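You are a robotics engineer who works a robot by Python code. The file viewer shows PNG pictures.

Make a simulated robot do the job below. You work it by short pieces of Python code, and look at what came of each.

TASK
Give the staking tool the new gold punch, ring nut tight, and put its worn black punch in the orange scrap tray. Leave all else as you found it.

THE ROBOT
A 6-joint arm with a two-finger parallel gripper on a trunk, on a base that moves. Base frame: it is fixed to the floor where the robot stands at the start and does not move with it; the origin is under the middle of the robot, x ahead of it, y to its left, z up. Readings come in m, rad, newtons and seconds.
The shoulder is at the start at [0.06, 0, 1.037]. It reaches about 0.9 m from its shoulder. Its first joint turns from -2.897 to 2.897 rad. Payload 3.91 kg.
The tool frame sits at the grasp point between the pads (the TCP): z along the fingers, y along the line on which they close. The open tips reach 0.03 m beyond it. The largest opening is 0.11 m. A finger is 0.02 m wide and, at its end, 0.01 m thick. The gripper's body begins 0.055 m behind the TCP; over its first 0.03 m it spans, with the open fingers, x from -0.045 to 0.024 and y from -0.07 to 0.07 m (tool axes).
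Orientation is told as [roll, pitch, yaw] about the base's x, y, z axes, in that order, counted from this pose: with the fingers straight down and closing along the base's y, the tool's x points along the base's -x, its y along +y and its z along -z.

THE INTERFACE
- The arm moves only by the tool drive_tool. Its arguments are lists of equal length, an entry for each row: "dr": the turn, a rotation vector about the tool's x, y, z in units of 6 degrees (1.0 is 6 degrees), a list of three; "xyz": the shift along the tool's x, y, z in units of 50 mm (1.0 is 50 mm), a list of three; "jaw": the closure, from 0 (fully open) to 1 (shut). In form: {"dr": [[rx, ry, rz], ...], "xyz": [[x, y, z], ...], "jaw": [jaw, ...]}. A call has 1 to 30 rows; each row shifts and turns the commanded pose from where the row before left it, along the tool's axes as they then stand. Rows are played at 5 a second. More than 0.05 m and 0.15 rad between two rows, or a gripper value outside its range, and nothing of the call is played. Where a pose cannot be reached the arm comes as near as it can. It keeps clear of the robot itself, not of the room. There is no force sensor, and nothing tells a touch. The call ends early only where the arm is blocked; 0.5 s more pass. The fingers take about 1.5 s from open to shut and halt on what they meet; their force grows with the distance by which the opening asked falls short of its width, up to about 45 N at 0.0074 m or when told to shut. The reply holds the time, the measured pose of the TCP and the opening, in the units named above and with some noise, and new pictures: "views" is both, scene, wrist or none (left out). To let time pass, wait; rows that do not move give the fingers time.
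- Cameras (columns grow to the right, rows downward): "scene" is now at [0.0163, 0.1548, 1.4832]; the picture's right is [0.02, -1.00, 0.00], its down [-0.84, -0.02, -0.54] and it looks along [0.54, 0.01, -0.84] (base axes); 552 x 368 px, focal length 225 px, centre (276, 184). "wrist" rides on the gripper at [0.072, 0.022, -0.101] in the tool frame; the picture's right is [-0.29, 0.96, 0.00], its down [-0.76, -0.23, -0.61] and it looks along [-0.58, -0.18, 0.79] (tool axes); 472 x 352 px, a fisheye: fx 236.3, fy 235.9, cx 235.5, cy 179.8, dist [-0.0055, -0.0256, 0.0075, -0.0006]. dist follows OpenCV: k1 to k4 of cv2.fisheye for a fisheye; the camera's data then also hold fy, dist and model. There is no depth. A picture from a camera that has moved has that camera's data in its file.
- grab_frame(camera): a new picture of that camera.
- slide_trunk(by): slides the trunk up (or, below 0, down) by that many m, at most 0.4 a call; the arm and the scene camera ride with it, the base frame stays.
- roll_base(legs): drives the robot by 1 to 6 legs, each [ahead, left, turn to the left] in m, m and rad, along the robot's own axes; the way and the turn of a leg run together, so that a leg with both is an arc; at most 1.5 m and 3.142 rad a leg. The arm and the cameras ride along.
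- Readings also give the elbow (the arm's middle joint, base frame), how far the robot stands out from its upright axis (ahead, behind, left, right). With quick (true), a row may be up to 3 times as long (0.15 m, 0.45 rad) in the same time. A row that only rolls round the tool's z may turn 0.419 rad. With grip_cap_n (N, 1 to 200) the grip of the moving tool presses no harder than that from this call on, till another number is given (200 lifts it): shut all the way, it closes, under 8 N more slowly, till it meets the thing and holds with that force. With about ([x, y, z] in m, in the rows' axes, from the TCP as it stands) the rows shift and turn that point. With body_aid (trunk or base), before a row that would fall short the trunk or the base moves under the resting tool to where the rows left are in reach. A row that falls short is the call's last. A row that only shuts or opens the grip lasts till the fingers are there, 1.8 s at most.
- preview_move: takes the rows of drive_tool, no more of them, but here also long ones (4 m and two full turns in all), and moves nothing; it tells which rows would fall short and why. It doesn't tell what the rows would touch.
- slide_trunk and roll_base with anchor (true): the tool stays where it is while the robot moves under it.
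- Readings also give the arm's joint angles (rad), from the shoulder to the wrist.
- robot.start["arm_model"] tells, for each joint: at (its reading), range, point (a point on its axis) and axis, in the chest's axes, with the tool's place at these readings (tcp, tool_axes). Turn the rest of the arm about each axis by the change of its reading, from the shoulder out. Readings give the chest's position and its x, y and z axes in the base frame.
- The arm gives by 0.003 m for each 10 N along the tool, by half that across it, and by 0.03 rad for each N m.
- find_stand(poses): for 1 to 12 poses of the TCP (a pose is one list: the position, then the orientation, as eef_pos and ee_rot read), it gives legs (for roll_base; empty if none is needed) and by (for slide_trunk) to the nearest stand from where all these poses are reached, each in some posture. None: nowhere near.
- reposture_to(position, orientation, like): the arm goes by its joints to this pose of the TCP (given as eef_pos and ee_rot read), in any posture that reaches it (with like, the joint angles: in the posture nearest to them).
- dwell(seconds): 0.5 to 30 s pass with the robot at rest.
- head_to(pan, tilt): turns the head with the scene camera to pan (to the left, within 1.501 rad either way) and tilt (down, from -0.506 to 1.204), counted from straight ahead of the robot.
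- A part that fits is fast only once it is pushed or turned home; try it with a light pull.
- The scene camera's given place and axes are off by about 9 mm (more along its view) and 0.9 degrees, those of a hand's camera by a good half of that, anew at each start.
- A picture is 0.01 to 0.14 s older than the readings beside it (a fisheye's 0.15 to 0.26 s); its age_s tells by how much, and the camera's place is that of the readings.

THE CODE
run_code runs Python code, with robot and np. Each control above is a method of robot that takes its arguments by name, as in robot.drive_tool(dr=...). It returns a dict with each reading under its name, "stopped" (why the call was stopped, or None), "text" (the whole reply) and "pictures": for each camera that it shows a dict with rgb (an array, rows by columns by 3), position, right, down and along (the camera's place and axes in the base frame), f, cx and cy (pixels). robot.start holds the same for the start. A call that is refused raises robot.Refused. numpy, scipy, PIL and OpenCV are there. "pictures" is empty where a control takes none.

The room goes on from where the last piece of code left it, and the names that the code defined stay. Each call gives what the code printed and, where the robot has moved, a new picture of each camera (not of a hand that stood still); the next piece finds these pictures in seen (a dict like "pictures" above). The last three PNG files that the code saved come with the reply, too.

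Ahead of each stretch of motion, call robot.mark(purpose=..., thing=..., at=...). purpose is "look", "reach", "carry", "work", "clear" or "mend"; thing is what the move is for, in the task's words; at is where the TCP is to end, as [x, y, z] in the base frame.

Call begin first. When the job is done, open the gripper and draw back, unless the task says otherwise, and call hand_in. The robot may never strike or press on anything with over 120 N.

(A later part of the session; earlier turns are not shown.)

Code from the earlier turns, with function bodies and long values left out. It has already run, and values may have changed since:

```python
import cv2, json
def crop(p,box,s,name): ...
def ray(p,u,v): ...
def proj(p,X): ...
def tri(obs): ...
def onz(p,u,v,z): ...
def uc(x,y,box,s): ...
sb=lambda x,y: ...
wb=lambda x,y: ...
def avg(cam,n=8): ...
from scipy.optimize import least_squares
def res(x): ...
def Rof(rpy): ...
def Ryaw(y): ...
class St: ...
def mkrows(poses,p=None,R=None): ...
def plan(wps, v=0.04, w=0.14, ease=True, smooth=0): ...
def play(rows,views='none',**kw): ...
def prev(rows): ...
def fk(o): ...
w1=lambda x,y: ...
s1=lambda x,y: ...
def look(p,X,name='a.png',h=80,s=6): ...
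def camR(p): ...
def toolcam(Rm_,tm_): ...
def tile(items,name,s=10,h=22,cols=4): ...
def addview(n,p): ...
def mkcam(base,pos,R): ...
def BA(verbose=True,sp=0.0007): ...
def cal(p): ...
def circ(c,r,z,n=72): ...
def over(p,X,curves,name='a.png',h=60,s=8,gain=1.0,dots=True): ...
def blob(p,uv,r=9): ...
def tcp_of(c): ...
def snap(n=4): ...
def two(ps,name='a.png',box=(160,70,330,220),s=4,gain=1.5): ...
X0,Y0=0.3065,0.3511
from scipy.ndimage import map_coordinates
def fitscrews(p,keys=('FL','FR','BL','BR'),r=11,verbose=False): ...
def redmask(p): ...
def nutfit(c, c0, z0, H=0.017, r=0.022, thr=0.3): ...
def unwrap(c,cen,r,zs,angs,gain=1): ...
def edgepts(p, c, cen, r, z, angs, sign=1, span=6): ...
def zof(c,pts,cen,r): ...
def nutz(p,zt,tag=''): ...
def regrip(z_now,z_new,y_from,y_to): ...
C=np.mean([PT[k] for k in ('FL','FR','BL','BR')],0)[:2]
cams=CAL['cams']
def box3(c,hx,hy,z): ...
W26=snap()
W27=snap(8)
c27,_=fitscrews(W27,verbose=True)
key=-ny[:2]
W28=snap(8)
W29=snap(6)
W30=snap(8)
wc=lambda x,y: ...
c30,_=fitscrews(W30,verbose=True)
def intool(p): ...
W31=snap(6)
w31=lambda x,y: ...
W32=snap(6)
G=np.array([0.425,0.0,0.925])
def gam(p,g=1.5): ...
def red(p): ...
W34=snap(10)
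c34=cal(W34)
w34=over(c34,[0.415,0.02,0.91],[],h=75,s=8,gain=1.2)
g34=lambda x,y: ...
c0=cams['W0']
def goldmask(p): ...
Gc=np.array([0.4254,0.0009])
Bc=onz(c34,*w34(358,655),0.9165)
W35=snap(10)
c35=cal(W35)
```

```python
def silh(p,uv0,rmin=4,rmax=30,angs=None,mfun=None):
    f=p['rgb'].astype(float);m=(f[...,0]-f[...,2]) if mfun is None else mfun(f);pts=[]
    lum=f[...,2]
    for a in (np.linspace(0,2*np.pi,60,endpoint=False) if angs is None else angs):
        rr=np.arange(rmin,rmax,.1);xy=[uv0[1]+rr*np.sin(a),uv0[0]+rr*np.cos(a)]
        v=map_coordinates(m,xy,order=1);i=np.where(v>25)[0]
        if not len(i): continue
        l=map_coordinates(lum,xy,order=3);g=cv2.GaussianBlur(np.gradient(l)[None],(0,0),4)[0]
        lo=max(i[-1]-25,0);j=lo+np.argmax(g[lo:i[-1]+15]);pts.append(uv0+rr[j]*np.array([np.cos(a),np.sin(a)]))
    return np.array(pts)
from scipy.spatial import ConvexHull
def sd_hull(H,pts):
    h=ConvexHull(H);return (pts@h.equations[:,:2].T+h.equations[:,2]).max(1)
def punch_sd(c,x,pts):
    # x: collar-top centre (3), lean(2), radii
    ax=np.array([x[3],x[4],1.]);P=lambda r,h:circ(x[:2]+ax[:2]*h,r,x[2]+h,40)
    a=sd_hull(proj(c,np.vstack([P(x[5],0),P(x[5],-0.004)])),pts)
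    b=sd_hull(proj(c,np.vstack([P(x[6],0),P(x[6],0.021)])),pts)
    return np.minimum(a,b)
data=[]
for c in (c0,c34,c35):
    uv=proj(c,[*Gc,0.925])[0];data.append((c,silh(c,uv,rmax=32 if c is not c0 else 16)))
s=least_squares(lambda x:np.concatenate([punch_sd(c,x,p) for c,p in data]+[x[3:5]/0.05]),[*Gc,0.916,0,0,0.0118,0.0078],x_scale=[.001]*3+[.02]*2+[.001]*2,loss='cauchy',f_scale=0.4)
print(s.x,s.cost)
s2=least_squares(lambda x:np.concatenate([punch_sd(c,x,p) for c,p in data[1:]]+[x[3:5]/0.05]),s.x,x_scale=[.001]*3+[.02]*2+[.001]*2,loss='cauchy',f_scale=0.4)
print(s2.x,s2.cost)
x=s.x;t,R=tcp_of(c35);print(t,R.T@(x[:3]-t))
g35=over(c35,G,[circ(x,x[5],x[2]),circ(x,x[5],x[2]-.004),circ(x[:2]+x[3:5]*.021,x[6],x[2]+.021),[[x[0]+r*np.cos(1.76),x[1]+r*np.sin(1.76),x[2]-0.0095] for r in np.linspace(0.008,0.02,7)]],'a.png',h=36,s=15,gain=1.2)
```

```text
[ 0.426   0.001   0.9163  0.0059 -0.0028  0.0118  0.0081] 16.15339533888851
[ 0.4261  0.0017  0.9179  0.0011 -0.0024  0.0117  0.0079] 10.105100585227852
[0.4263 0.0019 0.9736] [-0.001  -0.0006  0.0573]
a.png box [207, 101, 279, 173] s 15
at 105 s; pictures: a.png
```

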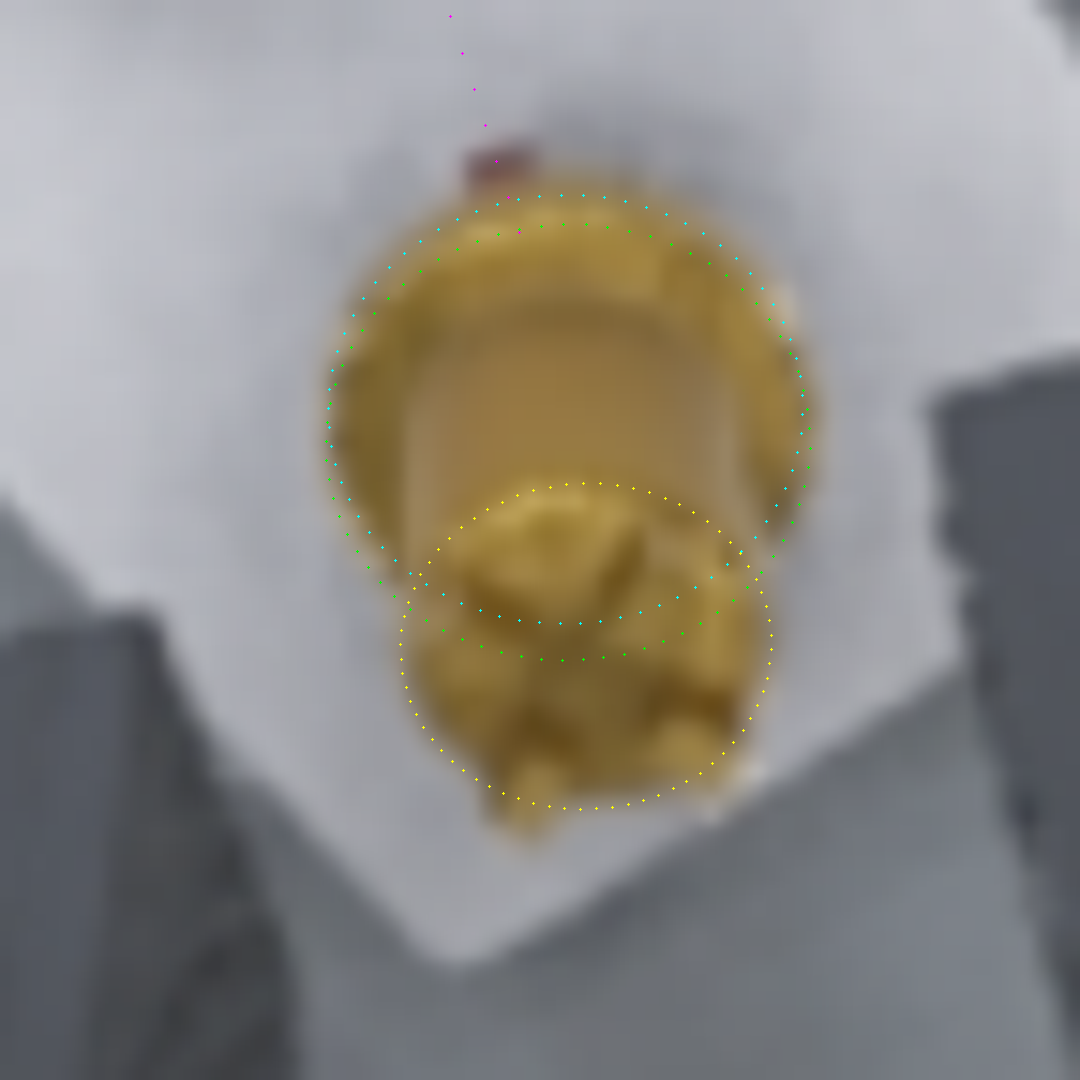

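```python
GX,GY=0.4255,-0.0009
o=play(np.array([[GX,GY,z,-1.38,0.72] for z in (0.966,0.956,0.9495)]))
W36=snap(10);c36=cal(W36)
pts=silh(c36,proj(c36,[*Gc,0.925])[0],rmax=36)
xg=s.x.copy()
s3=least_squares(lambda y:punch_sd(c36,np.r_[y,0.917,0,0,0.0118,0.008],pts),xg[:2],x_scale=.001,loss='cauchy',f_scale=0.4);t,R=tcp_of(c36);print(s3.x,R.T@(np.r_[s3.x,0.917]-t))
two([W28,W36],'a.png',box=(200,85,295,195),s=8,gain=1.4)
```

```text
t 106.3 cmd [ 0.4255 -0.0009  0.9495] -1.38 meas [0.4254, 0.0025, 0.9489] [-0.003, 0.002, -1.378] open 0.0306 j7 1.382 stopped None
tcp(cam) [0.4254 0.0031 0.9494] [-0.0027  0.0036 -1.3812]
[0.4258 0.0005] [-0.0027 -0.      0.0324]
at 106 s; pictures: scene, wrist, a.png
```

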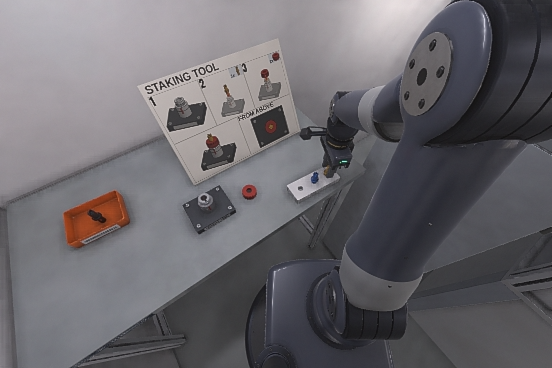

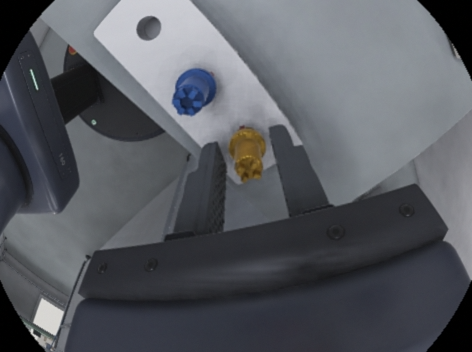

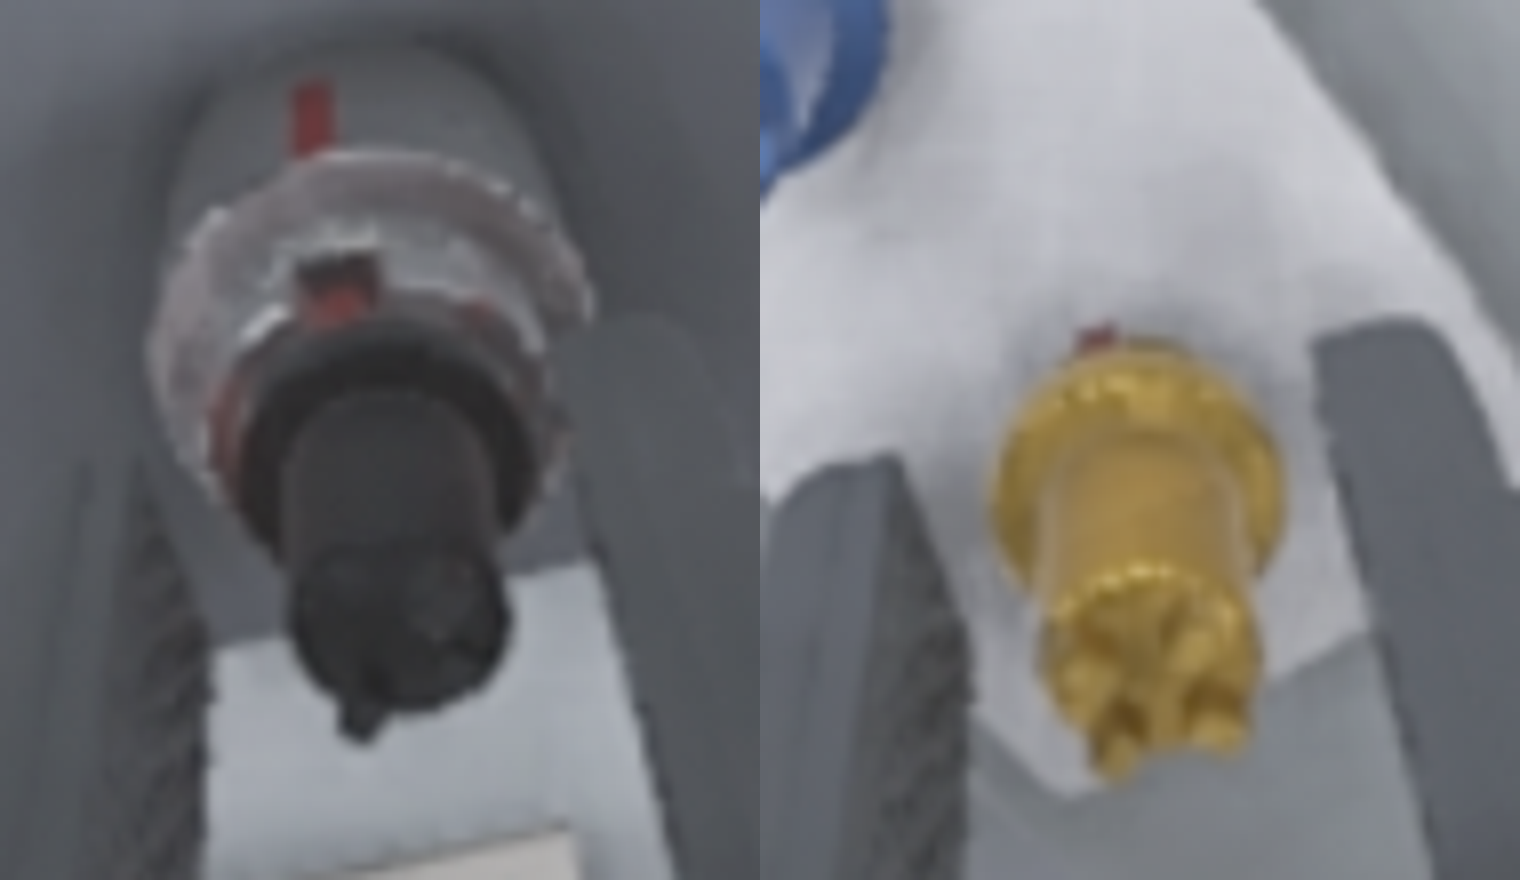

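```python
GX,GY=0.426,-0.0035
o=play(np.array([[GX,GY,0.9495,-1.38,0.76],[GX,GY,0.9495,-1.38,1.0]]))
W37=snap(6)
robot.mark(purpose='carry',thing='new gold punch',at=[X0,Y0,0.992])
o=play(np.array([[GX,GY,z,-1.38,1.0] for z in (0.954,0.962,0.974,0.99,1.008)]))
W38=snap(10)
two([W30,W37,W38],'a.png',box=(215,100,280,190),s=8,gain=1.4)
```

```text
t 107.1 cmd [ 0.426  -0.0035  0.9495] -1.38 meas [0.425, -0.0011, 0.9495] [-0.005, 0.002, -1.378] open 0.0144 j7 1.374 stopped None
tcp(cam) [ 0.4267 -0.0013  0.9491] [-0.0015  0.0046 -1.38  ]
t 108.6 cmd [ 0.426  -0.0035  1.008 ] -1.38 meas [0.4255, -0.0017, 1.0087] [-0.003, 0.002, -1.378] open 0.0146 j7 1.37 stopped None
tcp(cam) [ 0.4278 -0.0014  1.008 ] [-0.0006  0.0039 -1.379 ]
at 109 s; pictures: scene, wrist, a.png
```

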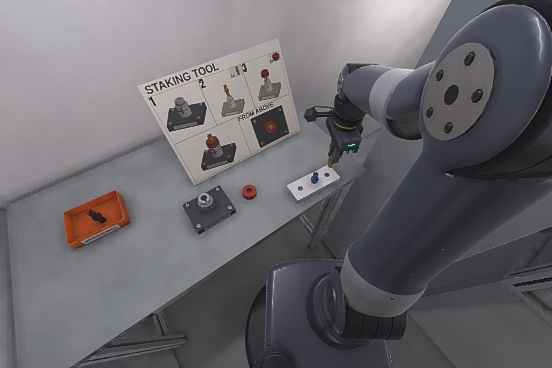

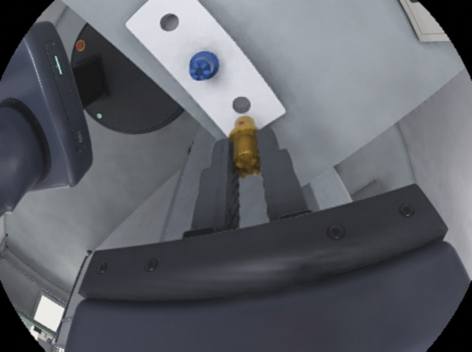

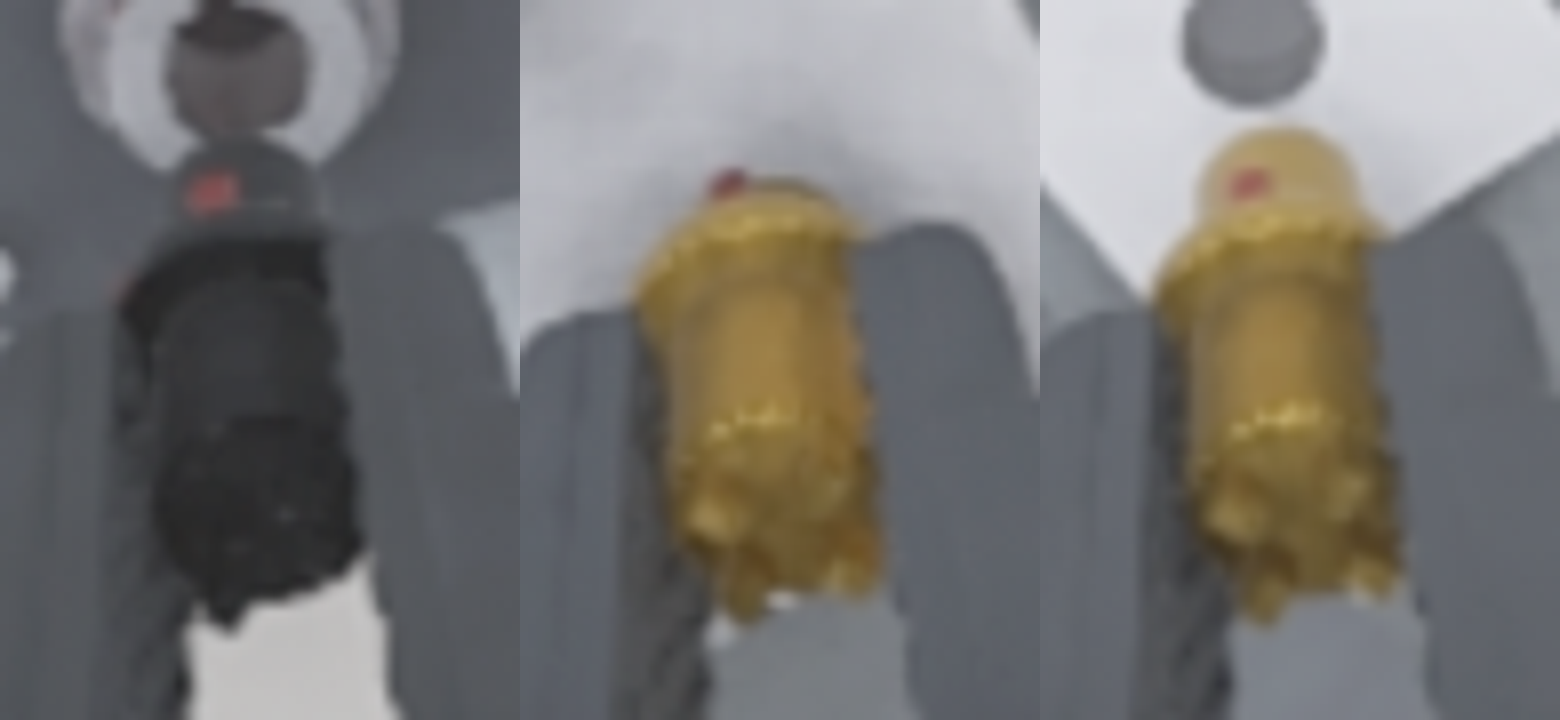

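```python
rows=plan([(GX,GY,1.055,-1.3,1),(0.36,0.2,1.07,-0.2,1),(0.3078,0.3515,1.06,0.6,1),(0.3078,0.3515,1.032,0.645,1)],smooth=2,v=0.04,w=0.145)
rows=np.vstack([rows,[[0.3078,0.3515,1.0245,0.645,1]]]);print(len(rows))
o=play(rows)
W39=snap(10);c39,_=fitscrews(W39,verbose=True);t,R=tcp_of(c39);print(t,R.T@(np.r_[C,0.955]-t))
two([W39],'a.png',box=(210,80,280,190),s=10,gain=1.4)
```

```text
17
t 112.9 cmd [0.3078 0.3515 1.0245] 0.645 meas [0.3069, 0.3525, 1.0274] [0.002, -0.006, 0.647] open 0.0146 j7 0.309 stopped None
tcp(cam) [0.3096 0.352  1.0261] [ 0.0011 -0.0043  0.6465]
['FL', 'FR', 'BL', 'BR'] [-0.0006  0.002  -0.0001  0.001   0.0003  0.0016] 7.420655497381242
[0.309 0.354 1.026] [ 0.0037 -0.0014  0.071 ]
at 113 s; pictures: scene, wrist, a.png
```

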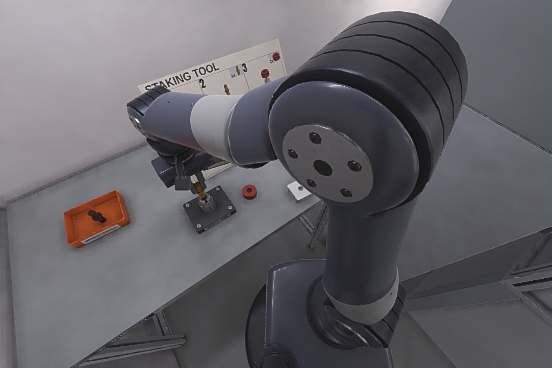

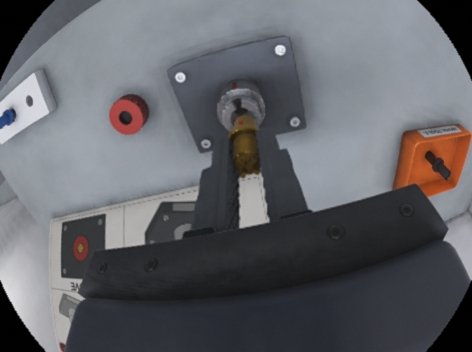

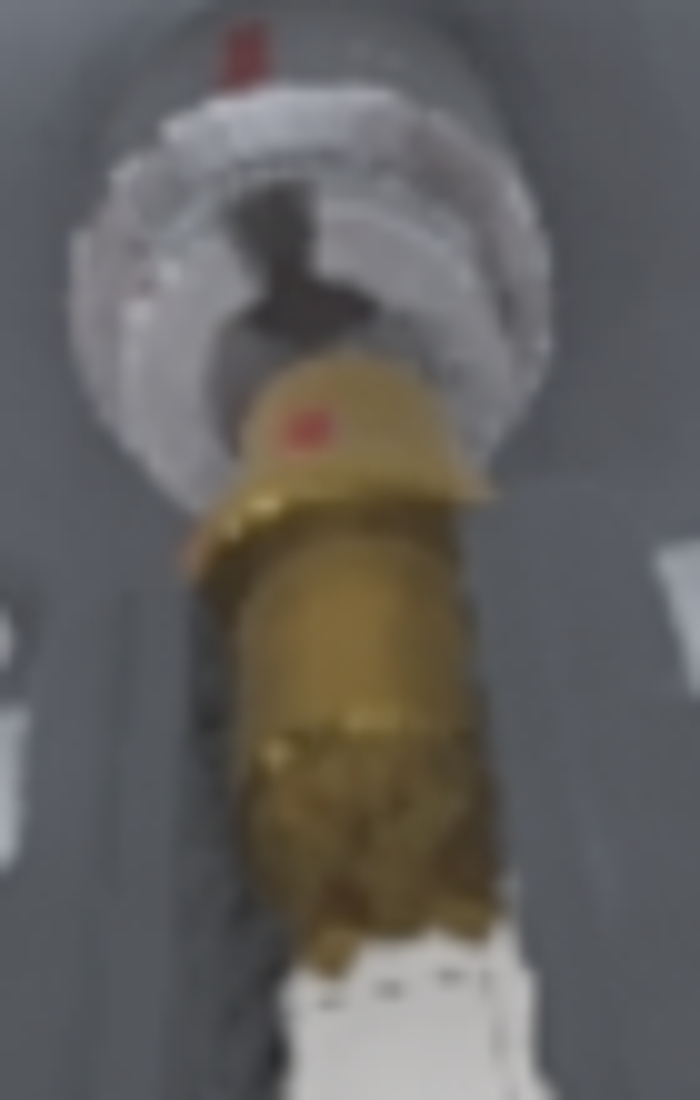

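```python
o=robot.dwell(seconds=0.5);print(o['eef_pos'],o['ee_rot'])
W39=snap(10);c39,_=fitscrews(W39,verbose=True);t,R=tcp_of(c39);print(t,R.T@(np.r_[C,0.955]-t))
# foot of the punch in the tool frame, from its outline (gold and black)
def footfit(p,zb,q0,r=0.0075,sign=1,chan=2):
    c=intool(p);cu=proj(c,[*q0,zb])[0];l=p['rgb'][...,chan].astype(float);pts=[]
    for a in np.radians(np.linspace(-175,-5,30)):
        rr=np.arange(5,15,.1);v=map_coordinates(l,[cu[1]+rr*np.sin(a),cu[0]+rr*np.cos(a)],order=3)*sign
        g=cv2.GaussianBlur(np.gradient(v)[None],(0,0),4)[0];pts.append(cu+rr[np.argmax(g)]*np.array([np.cos(a),np.sin(a)]))
    pts=np.array(pts)
    s=least_squares(lambda x:sd_hull(proj(c,np.vstack([circ(x,x[2],zb),circ(x,x[2],zb-0.015)])),pts),[*q0,r],x_scale=.001,loss='cauchy',f_scale=.3)
    return s.x,s.cost
print('gold',footfit(W38,0.0603,[0.0019,0]))
print('black',footfit(W31,0.063,[0,0],chan=0),footfit(W32,0.063,[0,0],chan=0))
over(c39,[*C,0.955],[circ(C,0.020,0.939),circ(C,0.0145,0.955),circ(C,0.0082,0.955),[[*(C+key*r),0.955] for r in np.linspace(0.008,0.02,13)]],'b.png',h=32,s=16,gain=1.4)
```

```text
[0.3069, 0.3525, 1.0272] [0.002, -0.004, 0.647]
tcp(cam) [0.3096 0.352  1.0259] [ 0.0007 -0.0038  0.6462]
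['FL', 'FR', 'BL'] [-0.0002  0.0011  0.0006  0.0005  0.0001  0.0009] 3.3754593038063527
[0.3094 0.353  1.0265] [ 0.0035 -0.0003  0.0715]
gold (array([0.002 , 0.0004, 0.0077]), np.float64(0.26949278100250934))
black (array([0.0002, 0.0002, 0.0076]), np.float64(0.14488635487541893)) (array([0.0007, 0.0001, 0.0073]), np.float64(0.2911528485055789))
b.png box [210, 85, 274, 149] s 16
at 113 s; pictures: scene, wrist, b.png
```

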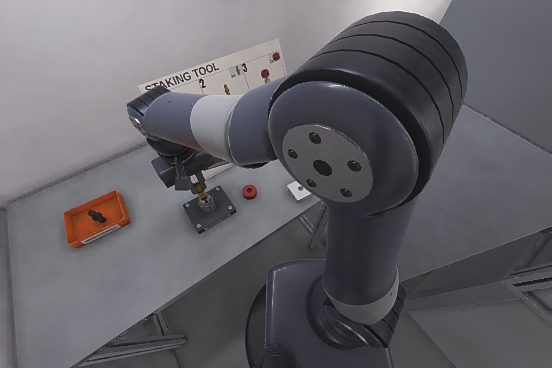

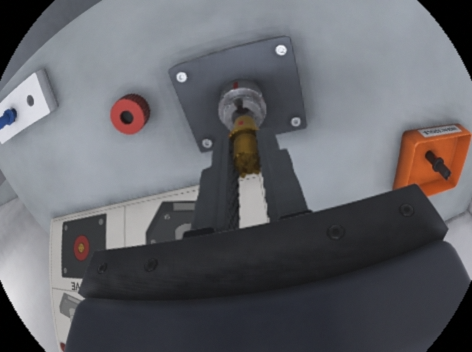

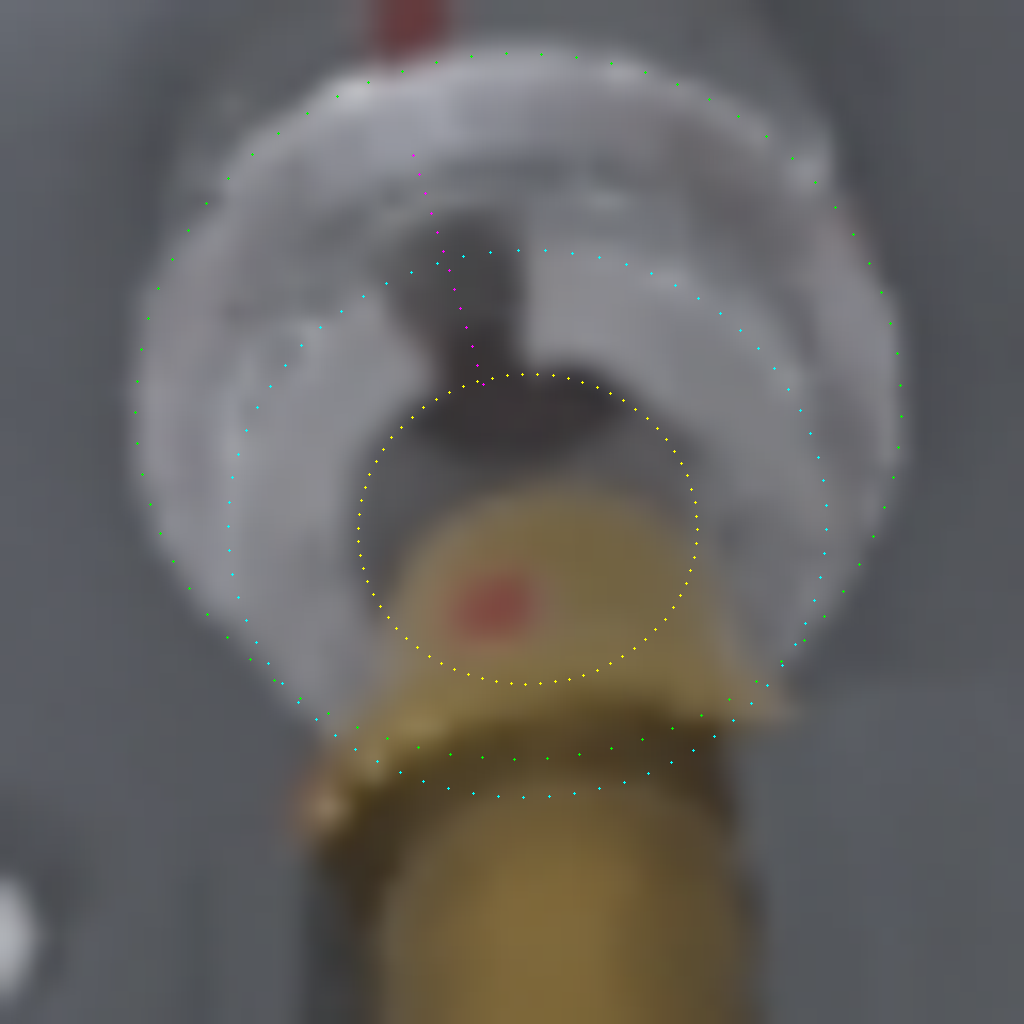

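```python
IX,IY=0.3067,0.3499
o=play(np.array([[IX,IY,1.020,0.647,1],[IX,IY,1.0165,0.647,1],[IX,IY,1.0165,0.647,1],[IX,IY,1.0165,0.647,1]]))
W40=snap(10);c40,_=fitscrews(W40,verbose=True);t,R=tcp_of(c40);print(t,R.T@(np.r_[C,0.955]-t))
over(c40,[*C,0.955],[circ(C,0.020,0.939),circ(C,0.0145,0.955),circ(C,0.0082,0.955),[[*(C+key*r),0.955] for r in np.linspace(0.008,0.02,13)]],'b.png',h=32,s=16,gain=1.4)
```

```text
t 114.3 cmd [0.3067 0.3499 1.0165] 0.647 meas [0.3055, 0.353, 1.0194] [0.0, -0.006, 0.647] open 0.0146 j7 0.312 stopped None
tcp(cam) [0.3102 0.3526 1.0208] [ 0.     -0.0063  0.6485]
['FL', 'FR', 'BL', 'BR'] [-0.0016  0.0006 -0.0009  0.0002  0.0008  0.001 ] 5.445389749309671
[0.3086 0.3533 1.0199] [ 0.0031 -0.001   0.0649]
b.png box [210, 89, 274, 153] s 16
at 114 s; pictures: scene, wrist, b.png
```

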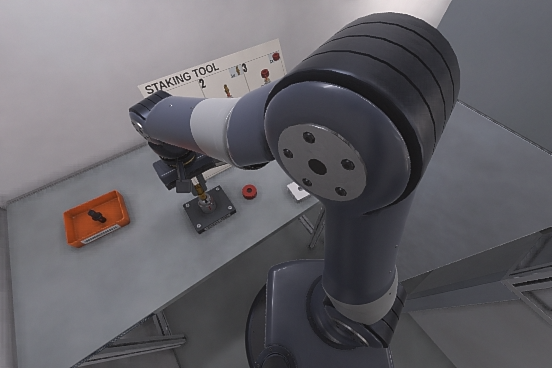

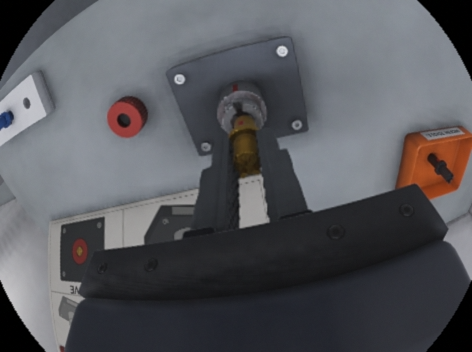

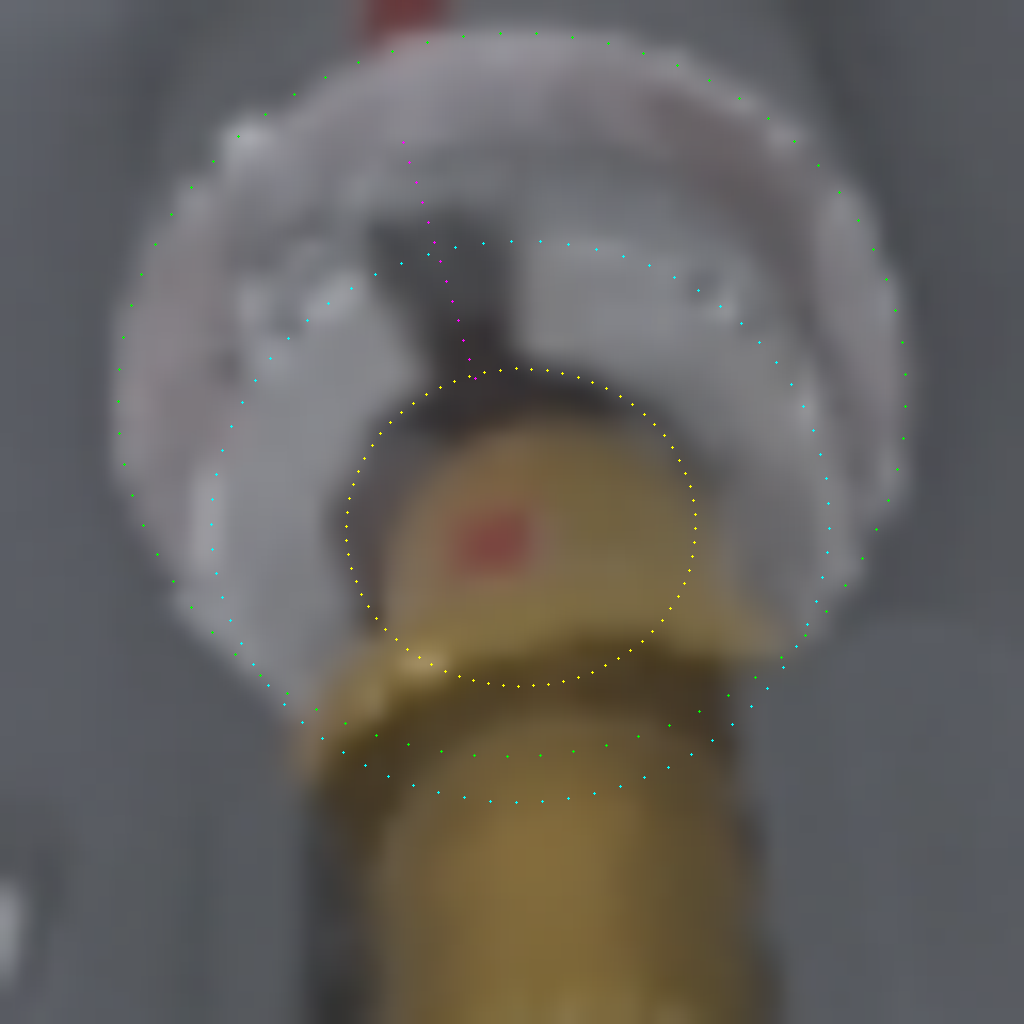

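```python
IX,IY=0.3065,0.3479
o=play(np.array([[IX,IY,1.0145,0.647,1]]*3))
W41=snap(10);c41,_=fitscrews(W41,verbose=True);t,R=tcp_of(c41);print(t,R.T@(np.r_[C,0.955]-t))
over(c41,[*C,0.955],[circ(C,0.020,0.939),circ(C,0.0145,0.955),circ(C,0.0082,0.955),[[*(C+key*r),0.955] for r in np.linspace(0.008,0.02,13)]],'b.png',h=32,s=16,gain=1.4)
```

```text
t 115.0 cmd [0.3065 0.3479 1.0145] 0.647 meas [0.3069, 0.3526, 1.0191] [0.007, -0.017, 0.647] open 0.0146 j7 0.309 stopped None
tcp(cam) [0.3074 0.3508 1.0189] [ 0.0061 -0.0147  0.6457]
['FL', 'FR'] [ 0.0009  0.0014  0.0004  0.0006 -0.0005  0.0007] 4.789748537687373
[0.3083 0.3522 1.0193] [ 0.0028 -0.0006  0.0643]
b.png box [210, 90, 274, 154] s 16
at 115 s; pictures: scene, wrist, b.png
```

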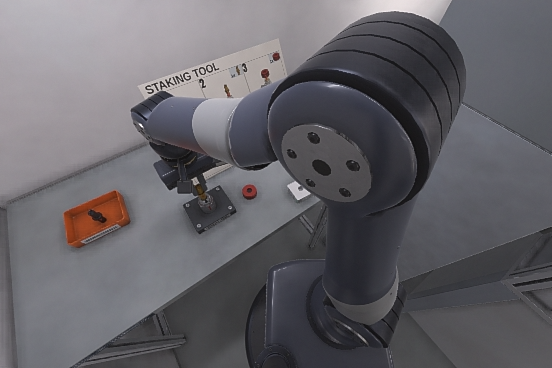

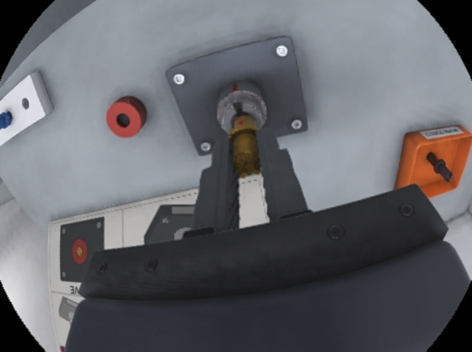

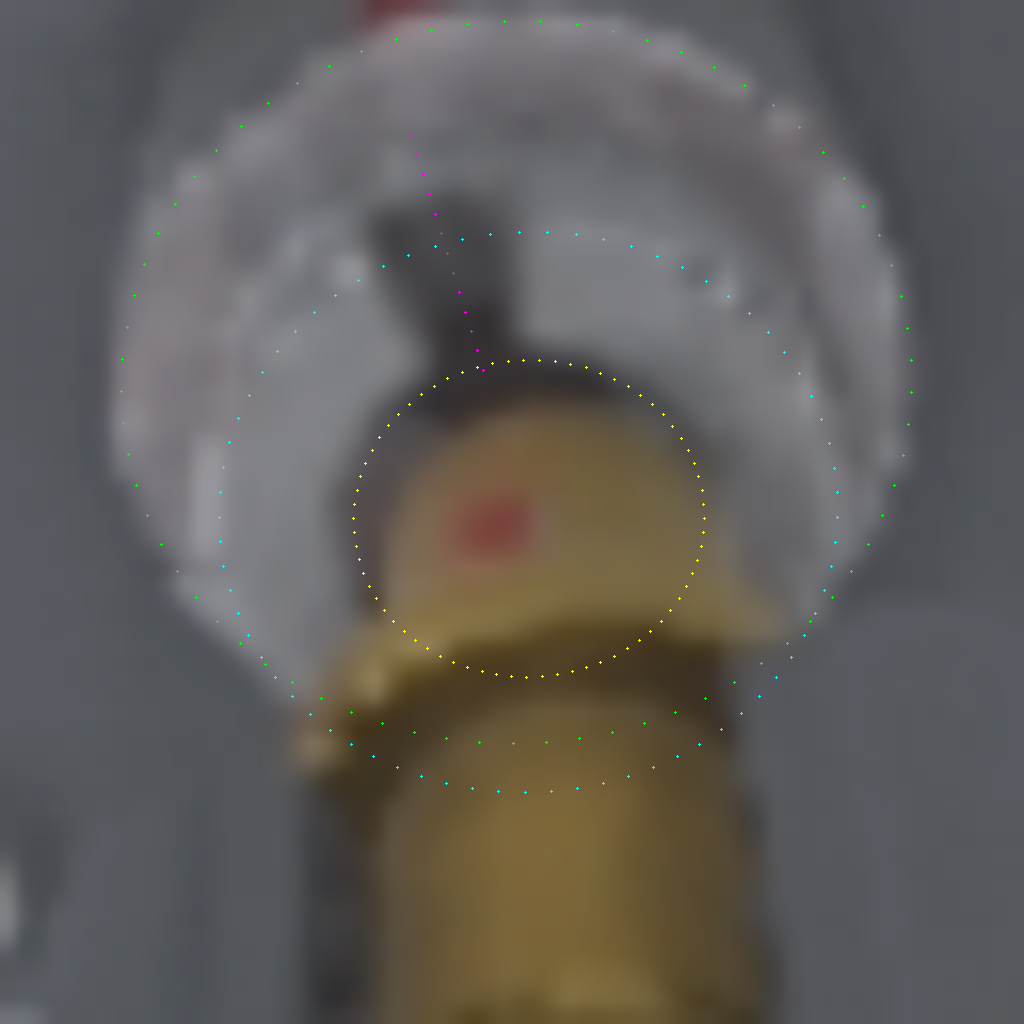

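```python
robot.mark(purpose='mend',thing='new gold punch',at=[0.3083,0.3514,1.022])
IX,IY=0.3065,0.3484
o=play(np.array([[IX,IY,1.0205,0.647,1]]*3))
W42=snap(10);c42,_=fitscrews(W42,verbose=True);t,R=tcp_of(c42);print(t,R.T@(np.r_[C,0.955]-t))
over(c42,[*C,0.955],[circ(C,0.020,0.939),circ(C,0.0145,0.955),circ(C,0.0082,0.955),[[*(C+key*r),0.955] for r in np.linspace(0.008,0.02,13)]],'b.png',h=32,s=16,gain=1.4)
```

```text
t 115.7 cmd [0.3065 0.3484 1.0205] 0.647 meas [0.3051, 0.3511, 1.0205] [0.002, -0.004, 0.647] open 0.0146 j7 0.311 stopped None
tcp(cam) [0.3058 0.3503 1.0209] [ 0.0013 -0.0016  0.6475]
['FL', 'FR'] [ 0.0009  0.0005 -0.0001  0.0002 -0.0005  0.0007] 2.143711895318475
[0.3068 0.3508 1.0208] [-0.0001 -0.0001  0.0658]
b.png box [212, 92, 276, 156] s 16
at 116 s; pictures: scene, wrist, b.png
```

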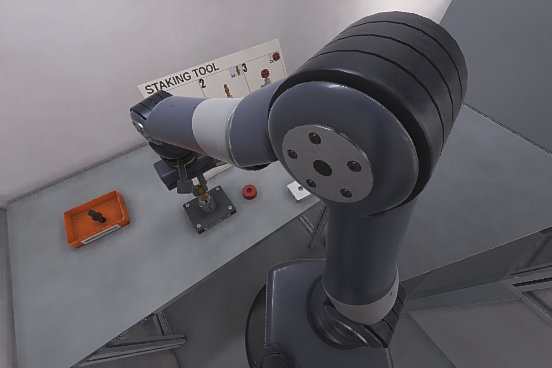

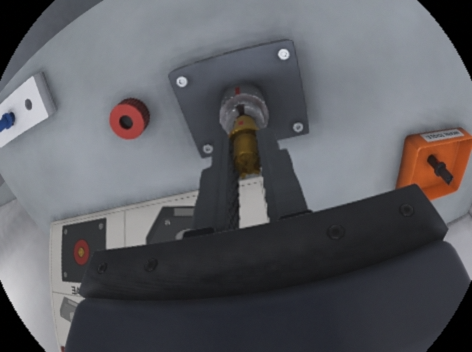

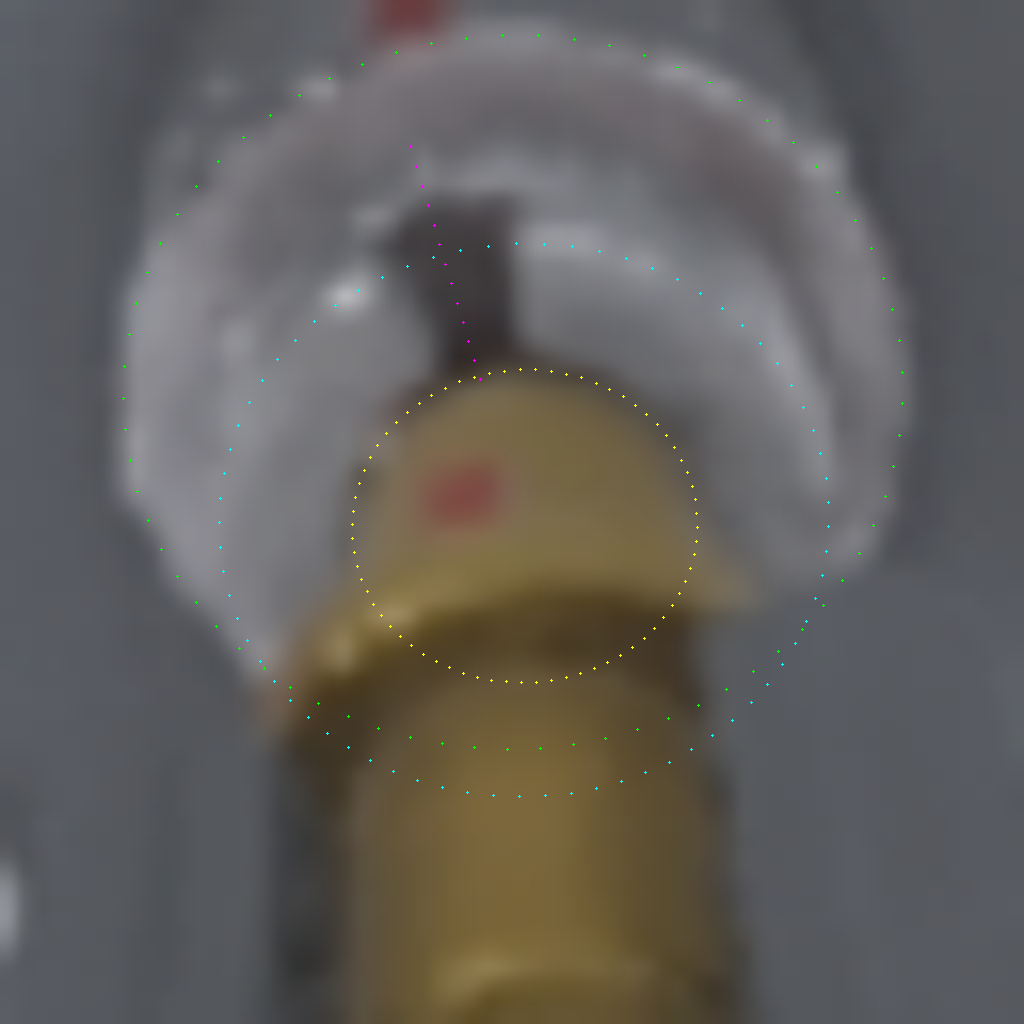

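```python
robot.mark(purpose='work',thing='new gold punch',at=[0.3083,0.3518,0.991])
IX,IY=0.3069,0.3488
o=play(np.array([[IX,IY,z,0.647,1] for z in (1.019,1.0165,1.014,1.0115,1.009)]))
W43=snap(10);c43,_=fitscrews(W43,verbose=True);t,R=tcp_of(c43);print(t,R.T@(np.r_[C,0.955]-t))
over(c43,[*C,0.955],[circ(C,0.020,0.939),circ(C,0.0145,0.955),circ(C,0.0082,0.955),[[*(C+key*r),0.955] for r in np.linspace(0.008,0.02,13)]],'b.png',h=32,s=16,gain=1.4)
```

```text
t 117.0 cmd [0.3069 0.3488 1.009 ] 0.647 meas [0.3064, 0.3503, 1.0112] [0.002, -0.004, 0.647] open 0.0146 j7 0.309 stopped None
tcp(cam) [0.3066 0.3504 1.0104] [ 0.0041 -0.0038  0.6458]
['FL', 'FR'] [ 0.0012  0.0003  0.0006 -0.0001 -0.0006  0.0008] 3.3896287700100753
[0.3078 0.3507 1.011 ] [0.0008 0.0004 0.056 ]
b.png box [213, 96, 277, 160] s 16
at 117 s; pictures: scene, wrist, b.png
```

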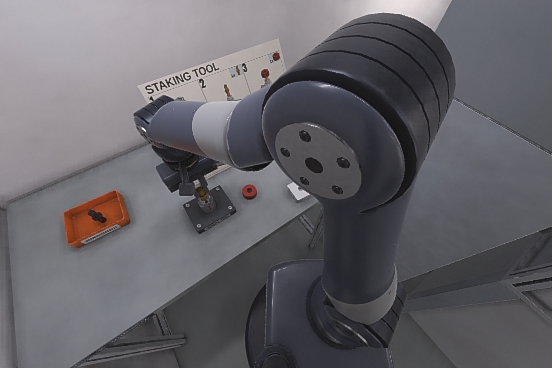

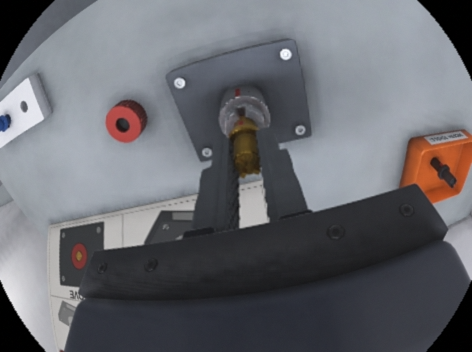

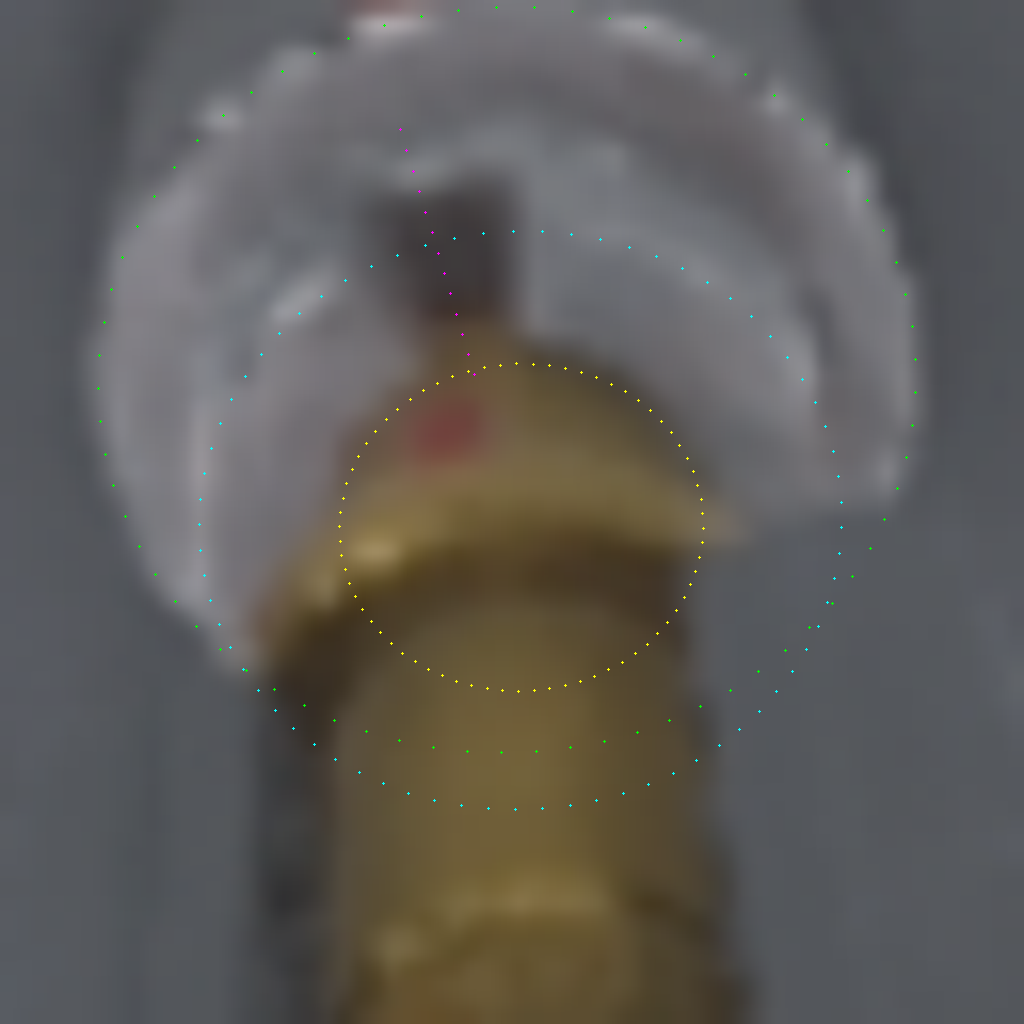

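```python
def keyc(p,uv=(241,123),r=5):
    f=p['rgb'].astype(float);m=(f[...,0]-f[...,1])/(f[...,1]+10);u,v=uv
    w=m[v-r:v+r+1,u-r:u+r+1];w=np.clip(w-(w.min()+0.55*(w.max()-w.min())),0,None);yy,xx=np.mgrid[v-r:v+r+1,u-r:u+r+1]
    return np.array([(w*xx).sum(),(w*yy).sum()])/w.sum()
for n,p,z in [('black29',W29,0.0445),('black30',W30,0.0445),('gold38',W38,0.042),('gold42',W42,0.042),('gold43',W43,0.042)]:
    k=keyc(p);print(n,k,onz(intool(p),*k,z))
ti=intool(W43)
for xy in [(372,235),(520,215),(418,335),(523,315)]:
    print(xy,onz(ti,*uc(*xy,(213,96),16),0.056))
t,R=tcp_of(c43);print([R.T@(np.r_[C+key*r,0.955]-t) for r in (0.009,0.012)])
```

```text
black29 [240.056  123.5233] [ 0.0105 -0.0007  0.0445]
black30 [241.082  123.4942] [ 0.0104 -0.      0.0445]
gold38 [240.6702 122.5853] [0.0121 0.0001 0.042 ]
gold42 [240.5188 122.4794] [0.0122 0.0001 0.042 ]
gold43 [240.4698 122.507 ] [0.0122 0.     0.042 ]
(372, 235) [ 0.0164 -0.0019  0.056 ]
(520, 215) [0.0155 0.0045 0.056 ]
(418, 335) [ 0.0113 -0.0013  0.056 ]
(523, 315) [0.0109 0.0034 0.056 ]
[array([0.0098, 0.0005, 0.056 ]), array([0.0128, 0.0006, 0.056 ])]
at 117 s; pictures: none, as the robot has not moved
```

```python
IX,IY=0.3070,0.3492
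o=play(np.array([[IX,IY,1.005,0.625,1]]+[[IX,IY,z,0.615,1] for z in (1.001,0.9975,0.994,0.991,0.988,0.9855,0.9855)]))
W44=snap(10);c44,_=fitscrews(W44,verbose=True);t,R=tcp_of(c44);print(t,R.T@(np.r_[C,0.955]-t))
two([W29,W44],'a.png',box=(205,85,290,185),s=9,gain=1.6)
```

```text
t 118.7 cmd [0.307  0.3492 0.9855] 0.615 meas [0.3068, 0.3506, 0.9931] [-0.001, -0.003, 0.616] open 0.0146 j7 0.344 stopped None
tcp(cam) [0.3081 0.3507 0.9928] [-0.0005 -0.0023  0.6168]
['FL', 'FR', 'BL', 'BR'] [-0.0008  0.0006  0.0005 -0.0001  0.      0.0015] 3.702025623212511
[0.3073 0.3513 0.9933] [ 0.0006 -0.0002  0.0383]
at 119 s; pictures: scene, wrist, a.png
```

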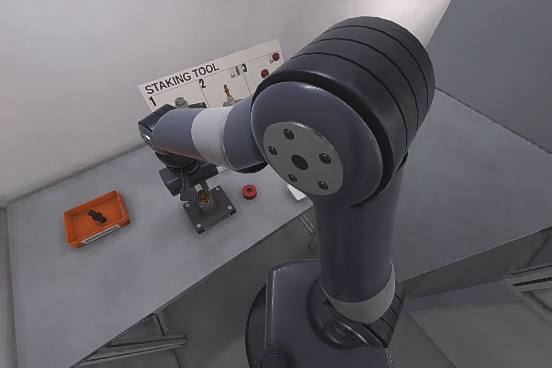

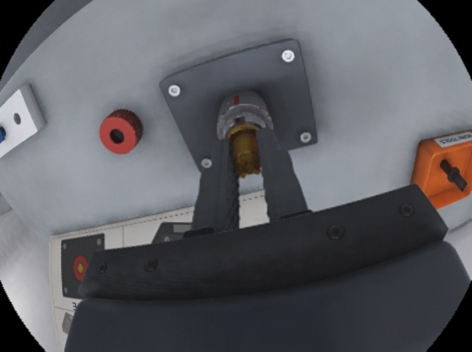

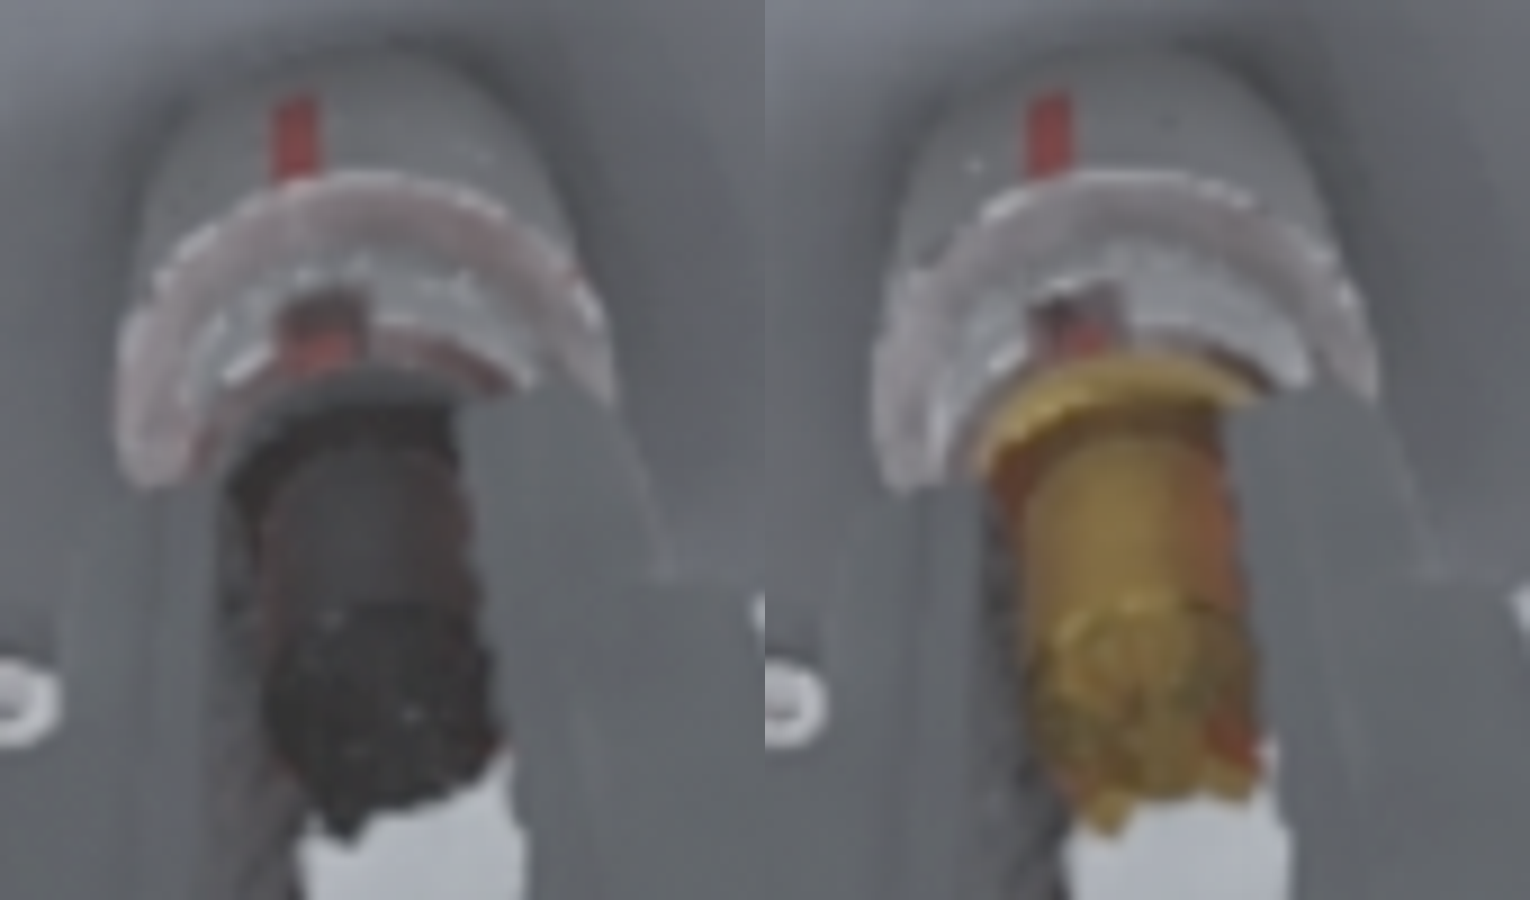

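```python
def holec(c,X,r=9):
    u,v=proj(c,X)[0].round().astype(int);f=c['rgb'].astype(float)[v-r:v+r+1,u-r:u+r+1,0]
    big=cv2.resize(f,None,fx=8,fy=8,interpolation=cv2.INTER_CUBIC);th=(np.percentile(big,8)+np.percentile(big,80))/2
    n,lab=cv2.connectedComponents((big<th).astype(np.uint8));m=lab==lab[r*8+4,r*8+4];yy,xx=np.nonzero(m)
    return np.array([u-r+(xx.mean()+.5)/8-.5,v-r+(yy.mean()+.5)/8-.5])
N0=np.array([0.3645,0.2405,0.898]);ob=[]
for c,r in [(cal(W26),14),(c27,9),(c30,9),(c39,9),(c44,10),(c34,8)]:
    h=holec(c,N0,r);ob.append((c,*h));print(onz(c,*h,0.898))
print(tri(ob))
N=tri(ob)[0]
robot.mark(purpose='clear',thing='new gold punch',at=[IX,IY,1.035])
o=play(np.array([[IX,IY,0.9905,0.615,1],[IX,IY,0.9905,0.615,0.7]]+[[IX,IY,z,0.615,0.7] for z in (1.003,1.025)]))
W45=snap(8)
two([W27,W45],'a.png',box=(205,75,290,165),s=9,gain=1.6)
```

```text
[0.3641 0.2413 0.898 ]
[0.3666 0.2391 0.898 ]
[0.3665 0.2387 0.898 ]
[0.3663 0.239  0.898 ]
[0.3667 0.239  0.898 ]
[0.3625 0.2433 0.898 ]
(array([0.3645, 0.2401, 0.9015]), [0.0004, 0.0002, 0.0004, 0.0001, 0.0003, 0.0001])
t 120.2 cmd [0.307  0.3492 1.025 ] 0.615 meas [0.3049, 0.3507, 1.0258] [-0.001, -0.003, 0.616] open 0.0329 j7 0.346 stopped None
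tcp(cam) [0.3072 0.3523 1.0272] [0.0021 0.0001 0.6154]
at 120 s; pictures: scene, wrist, a.png
```

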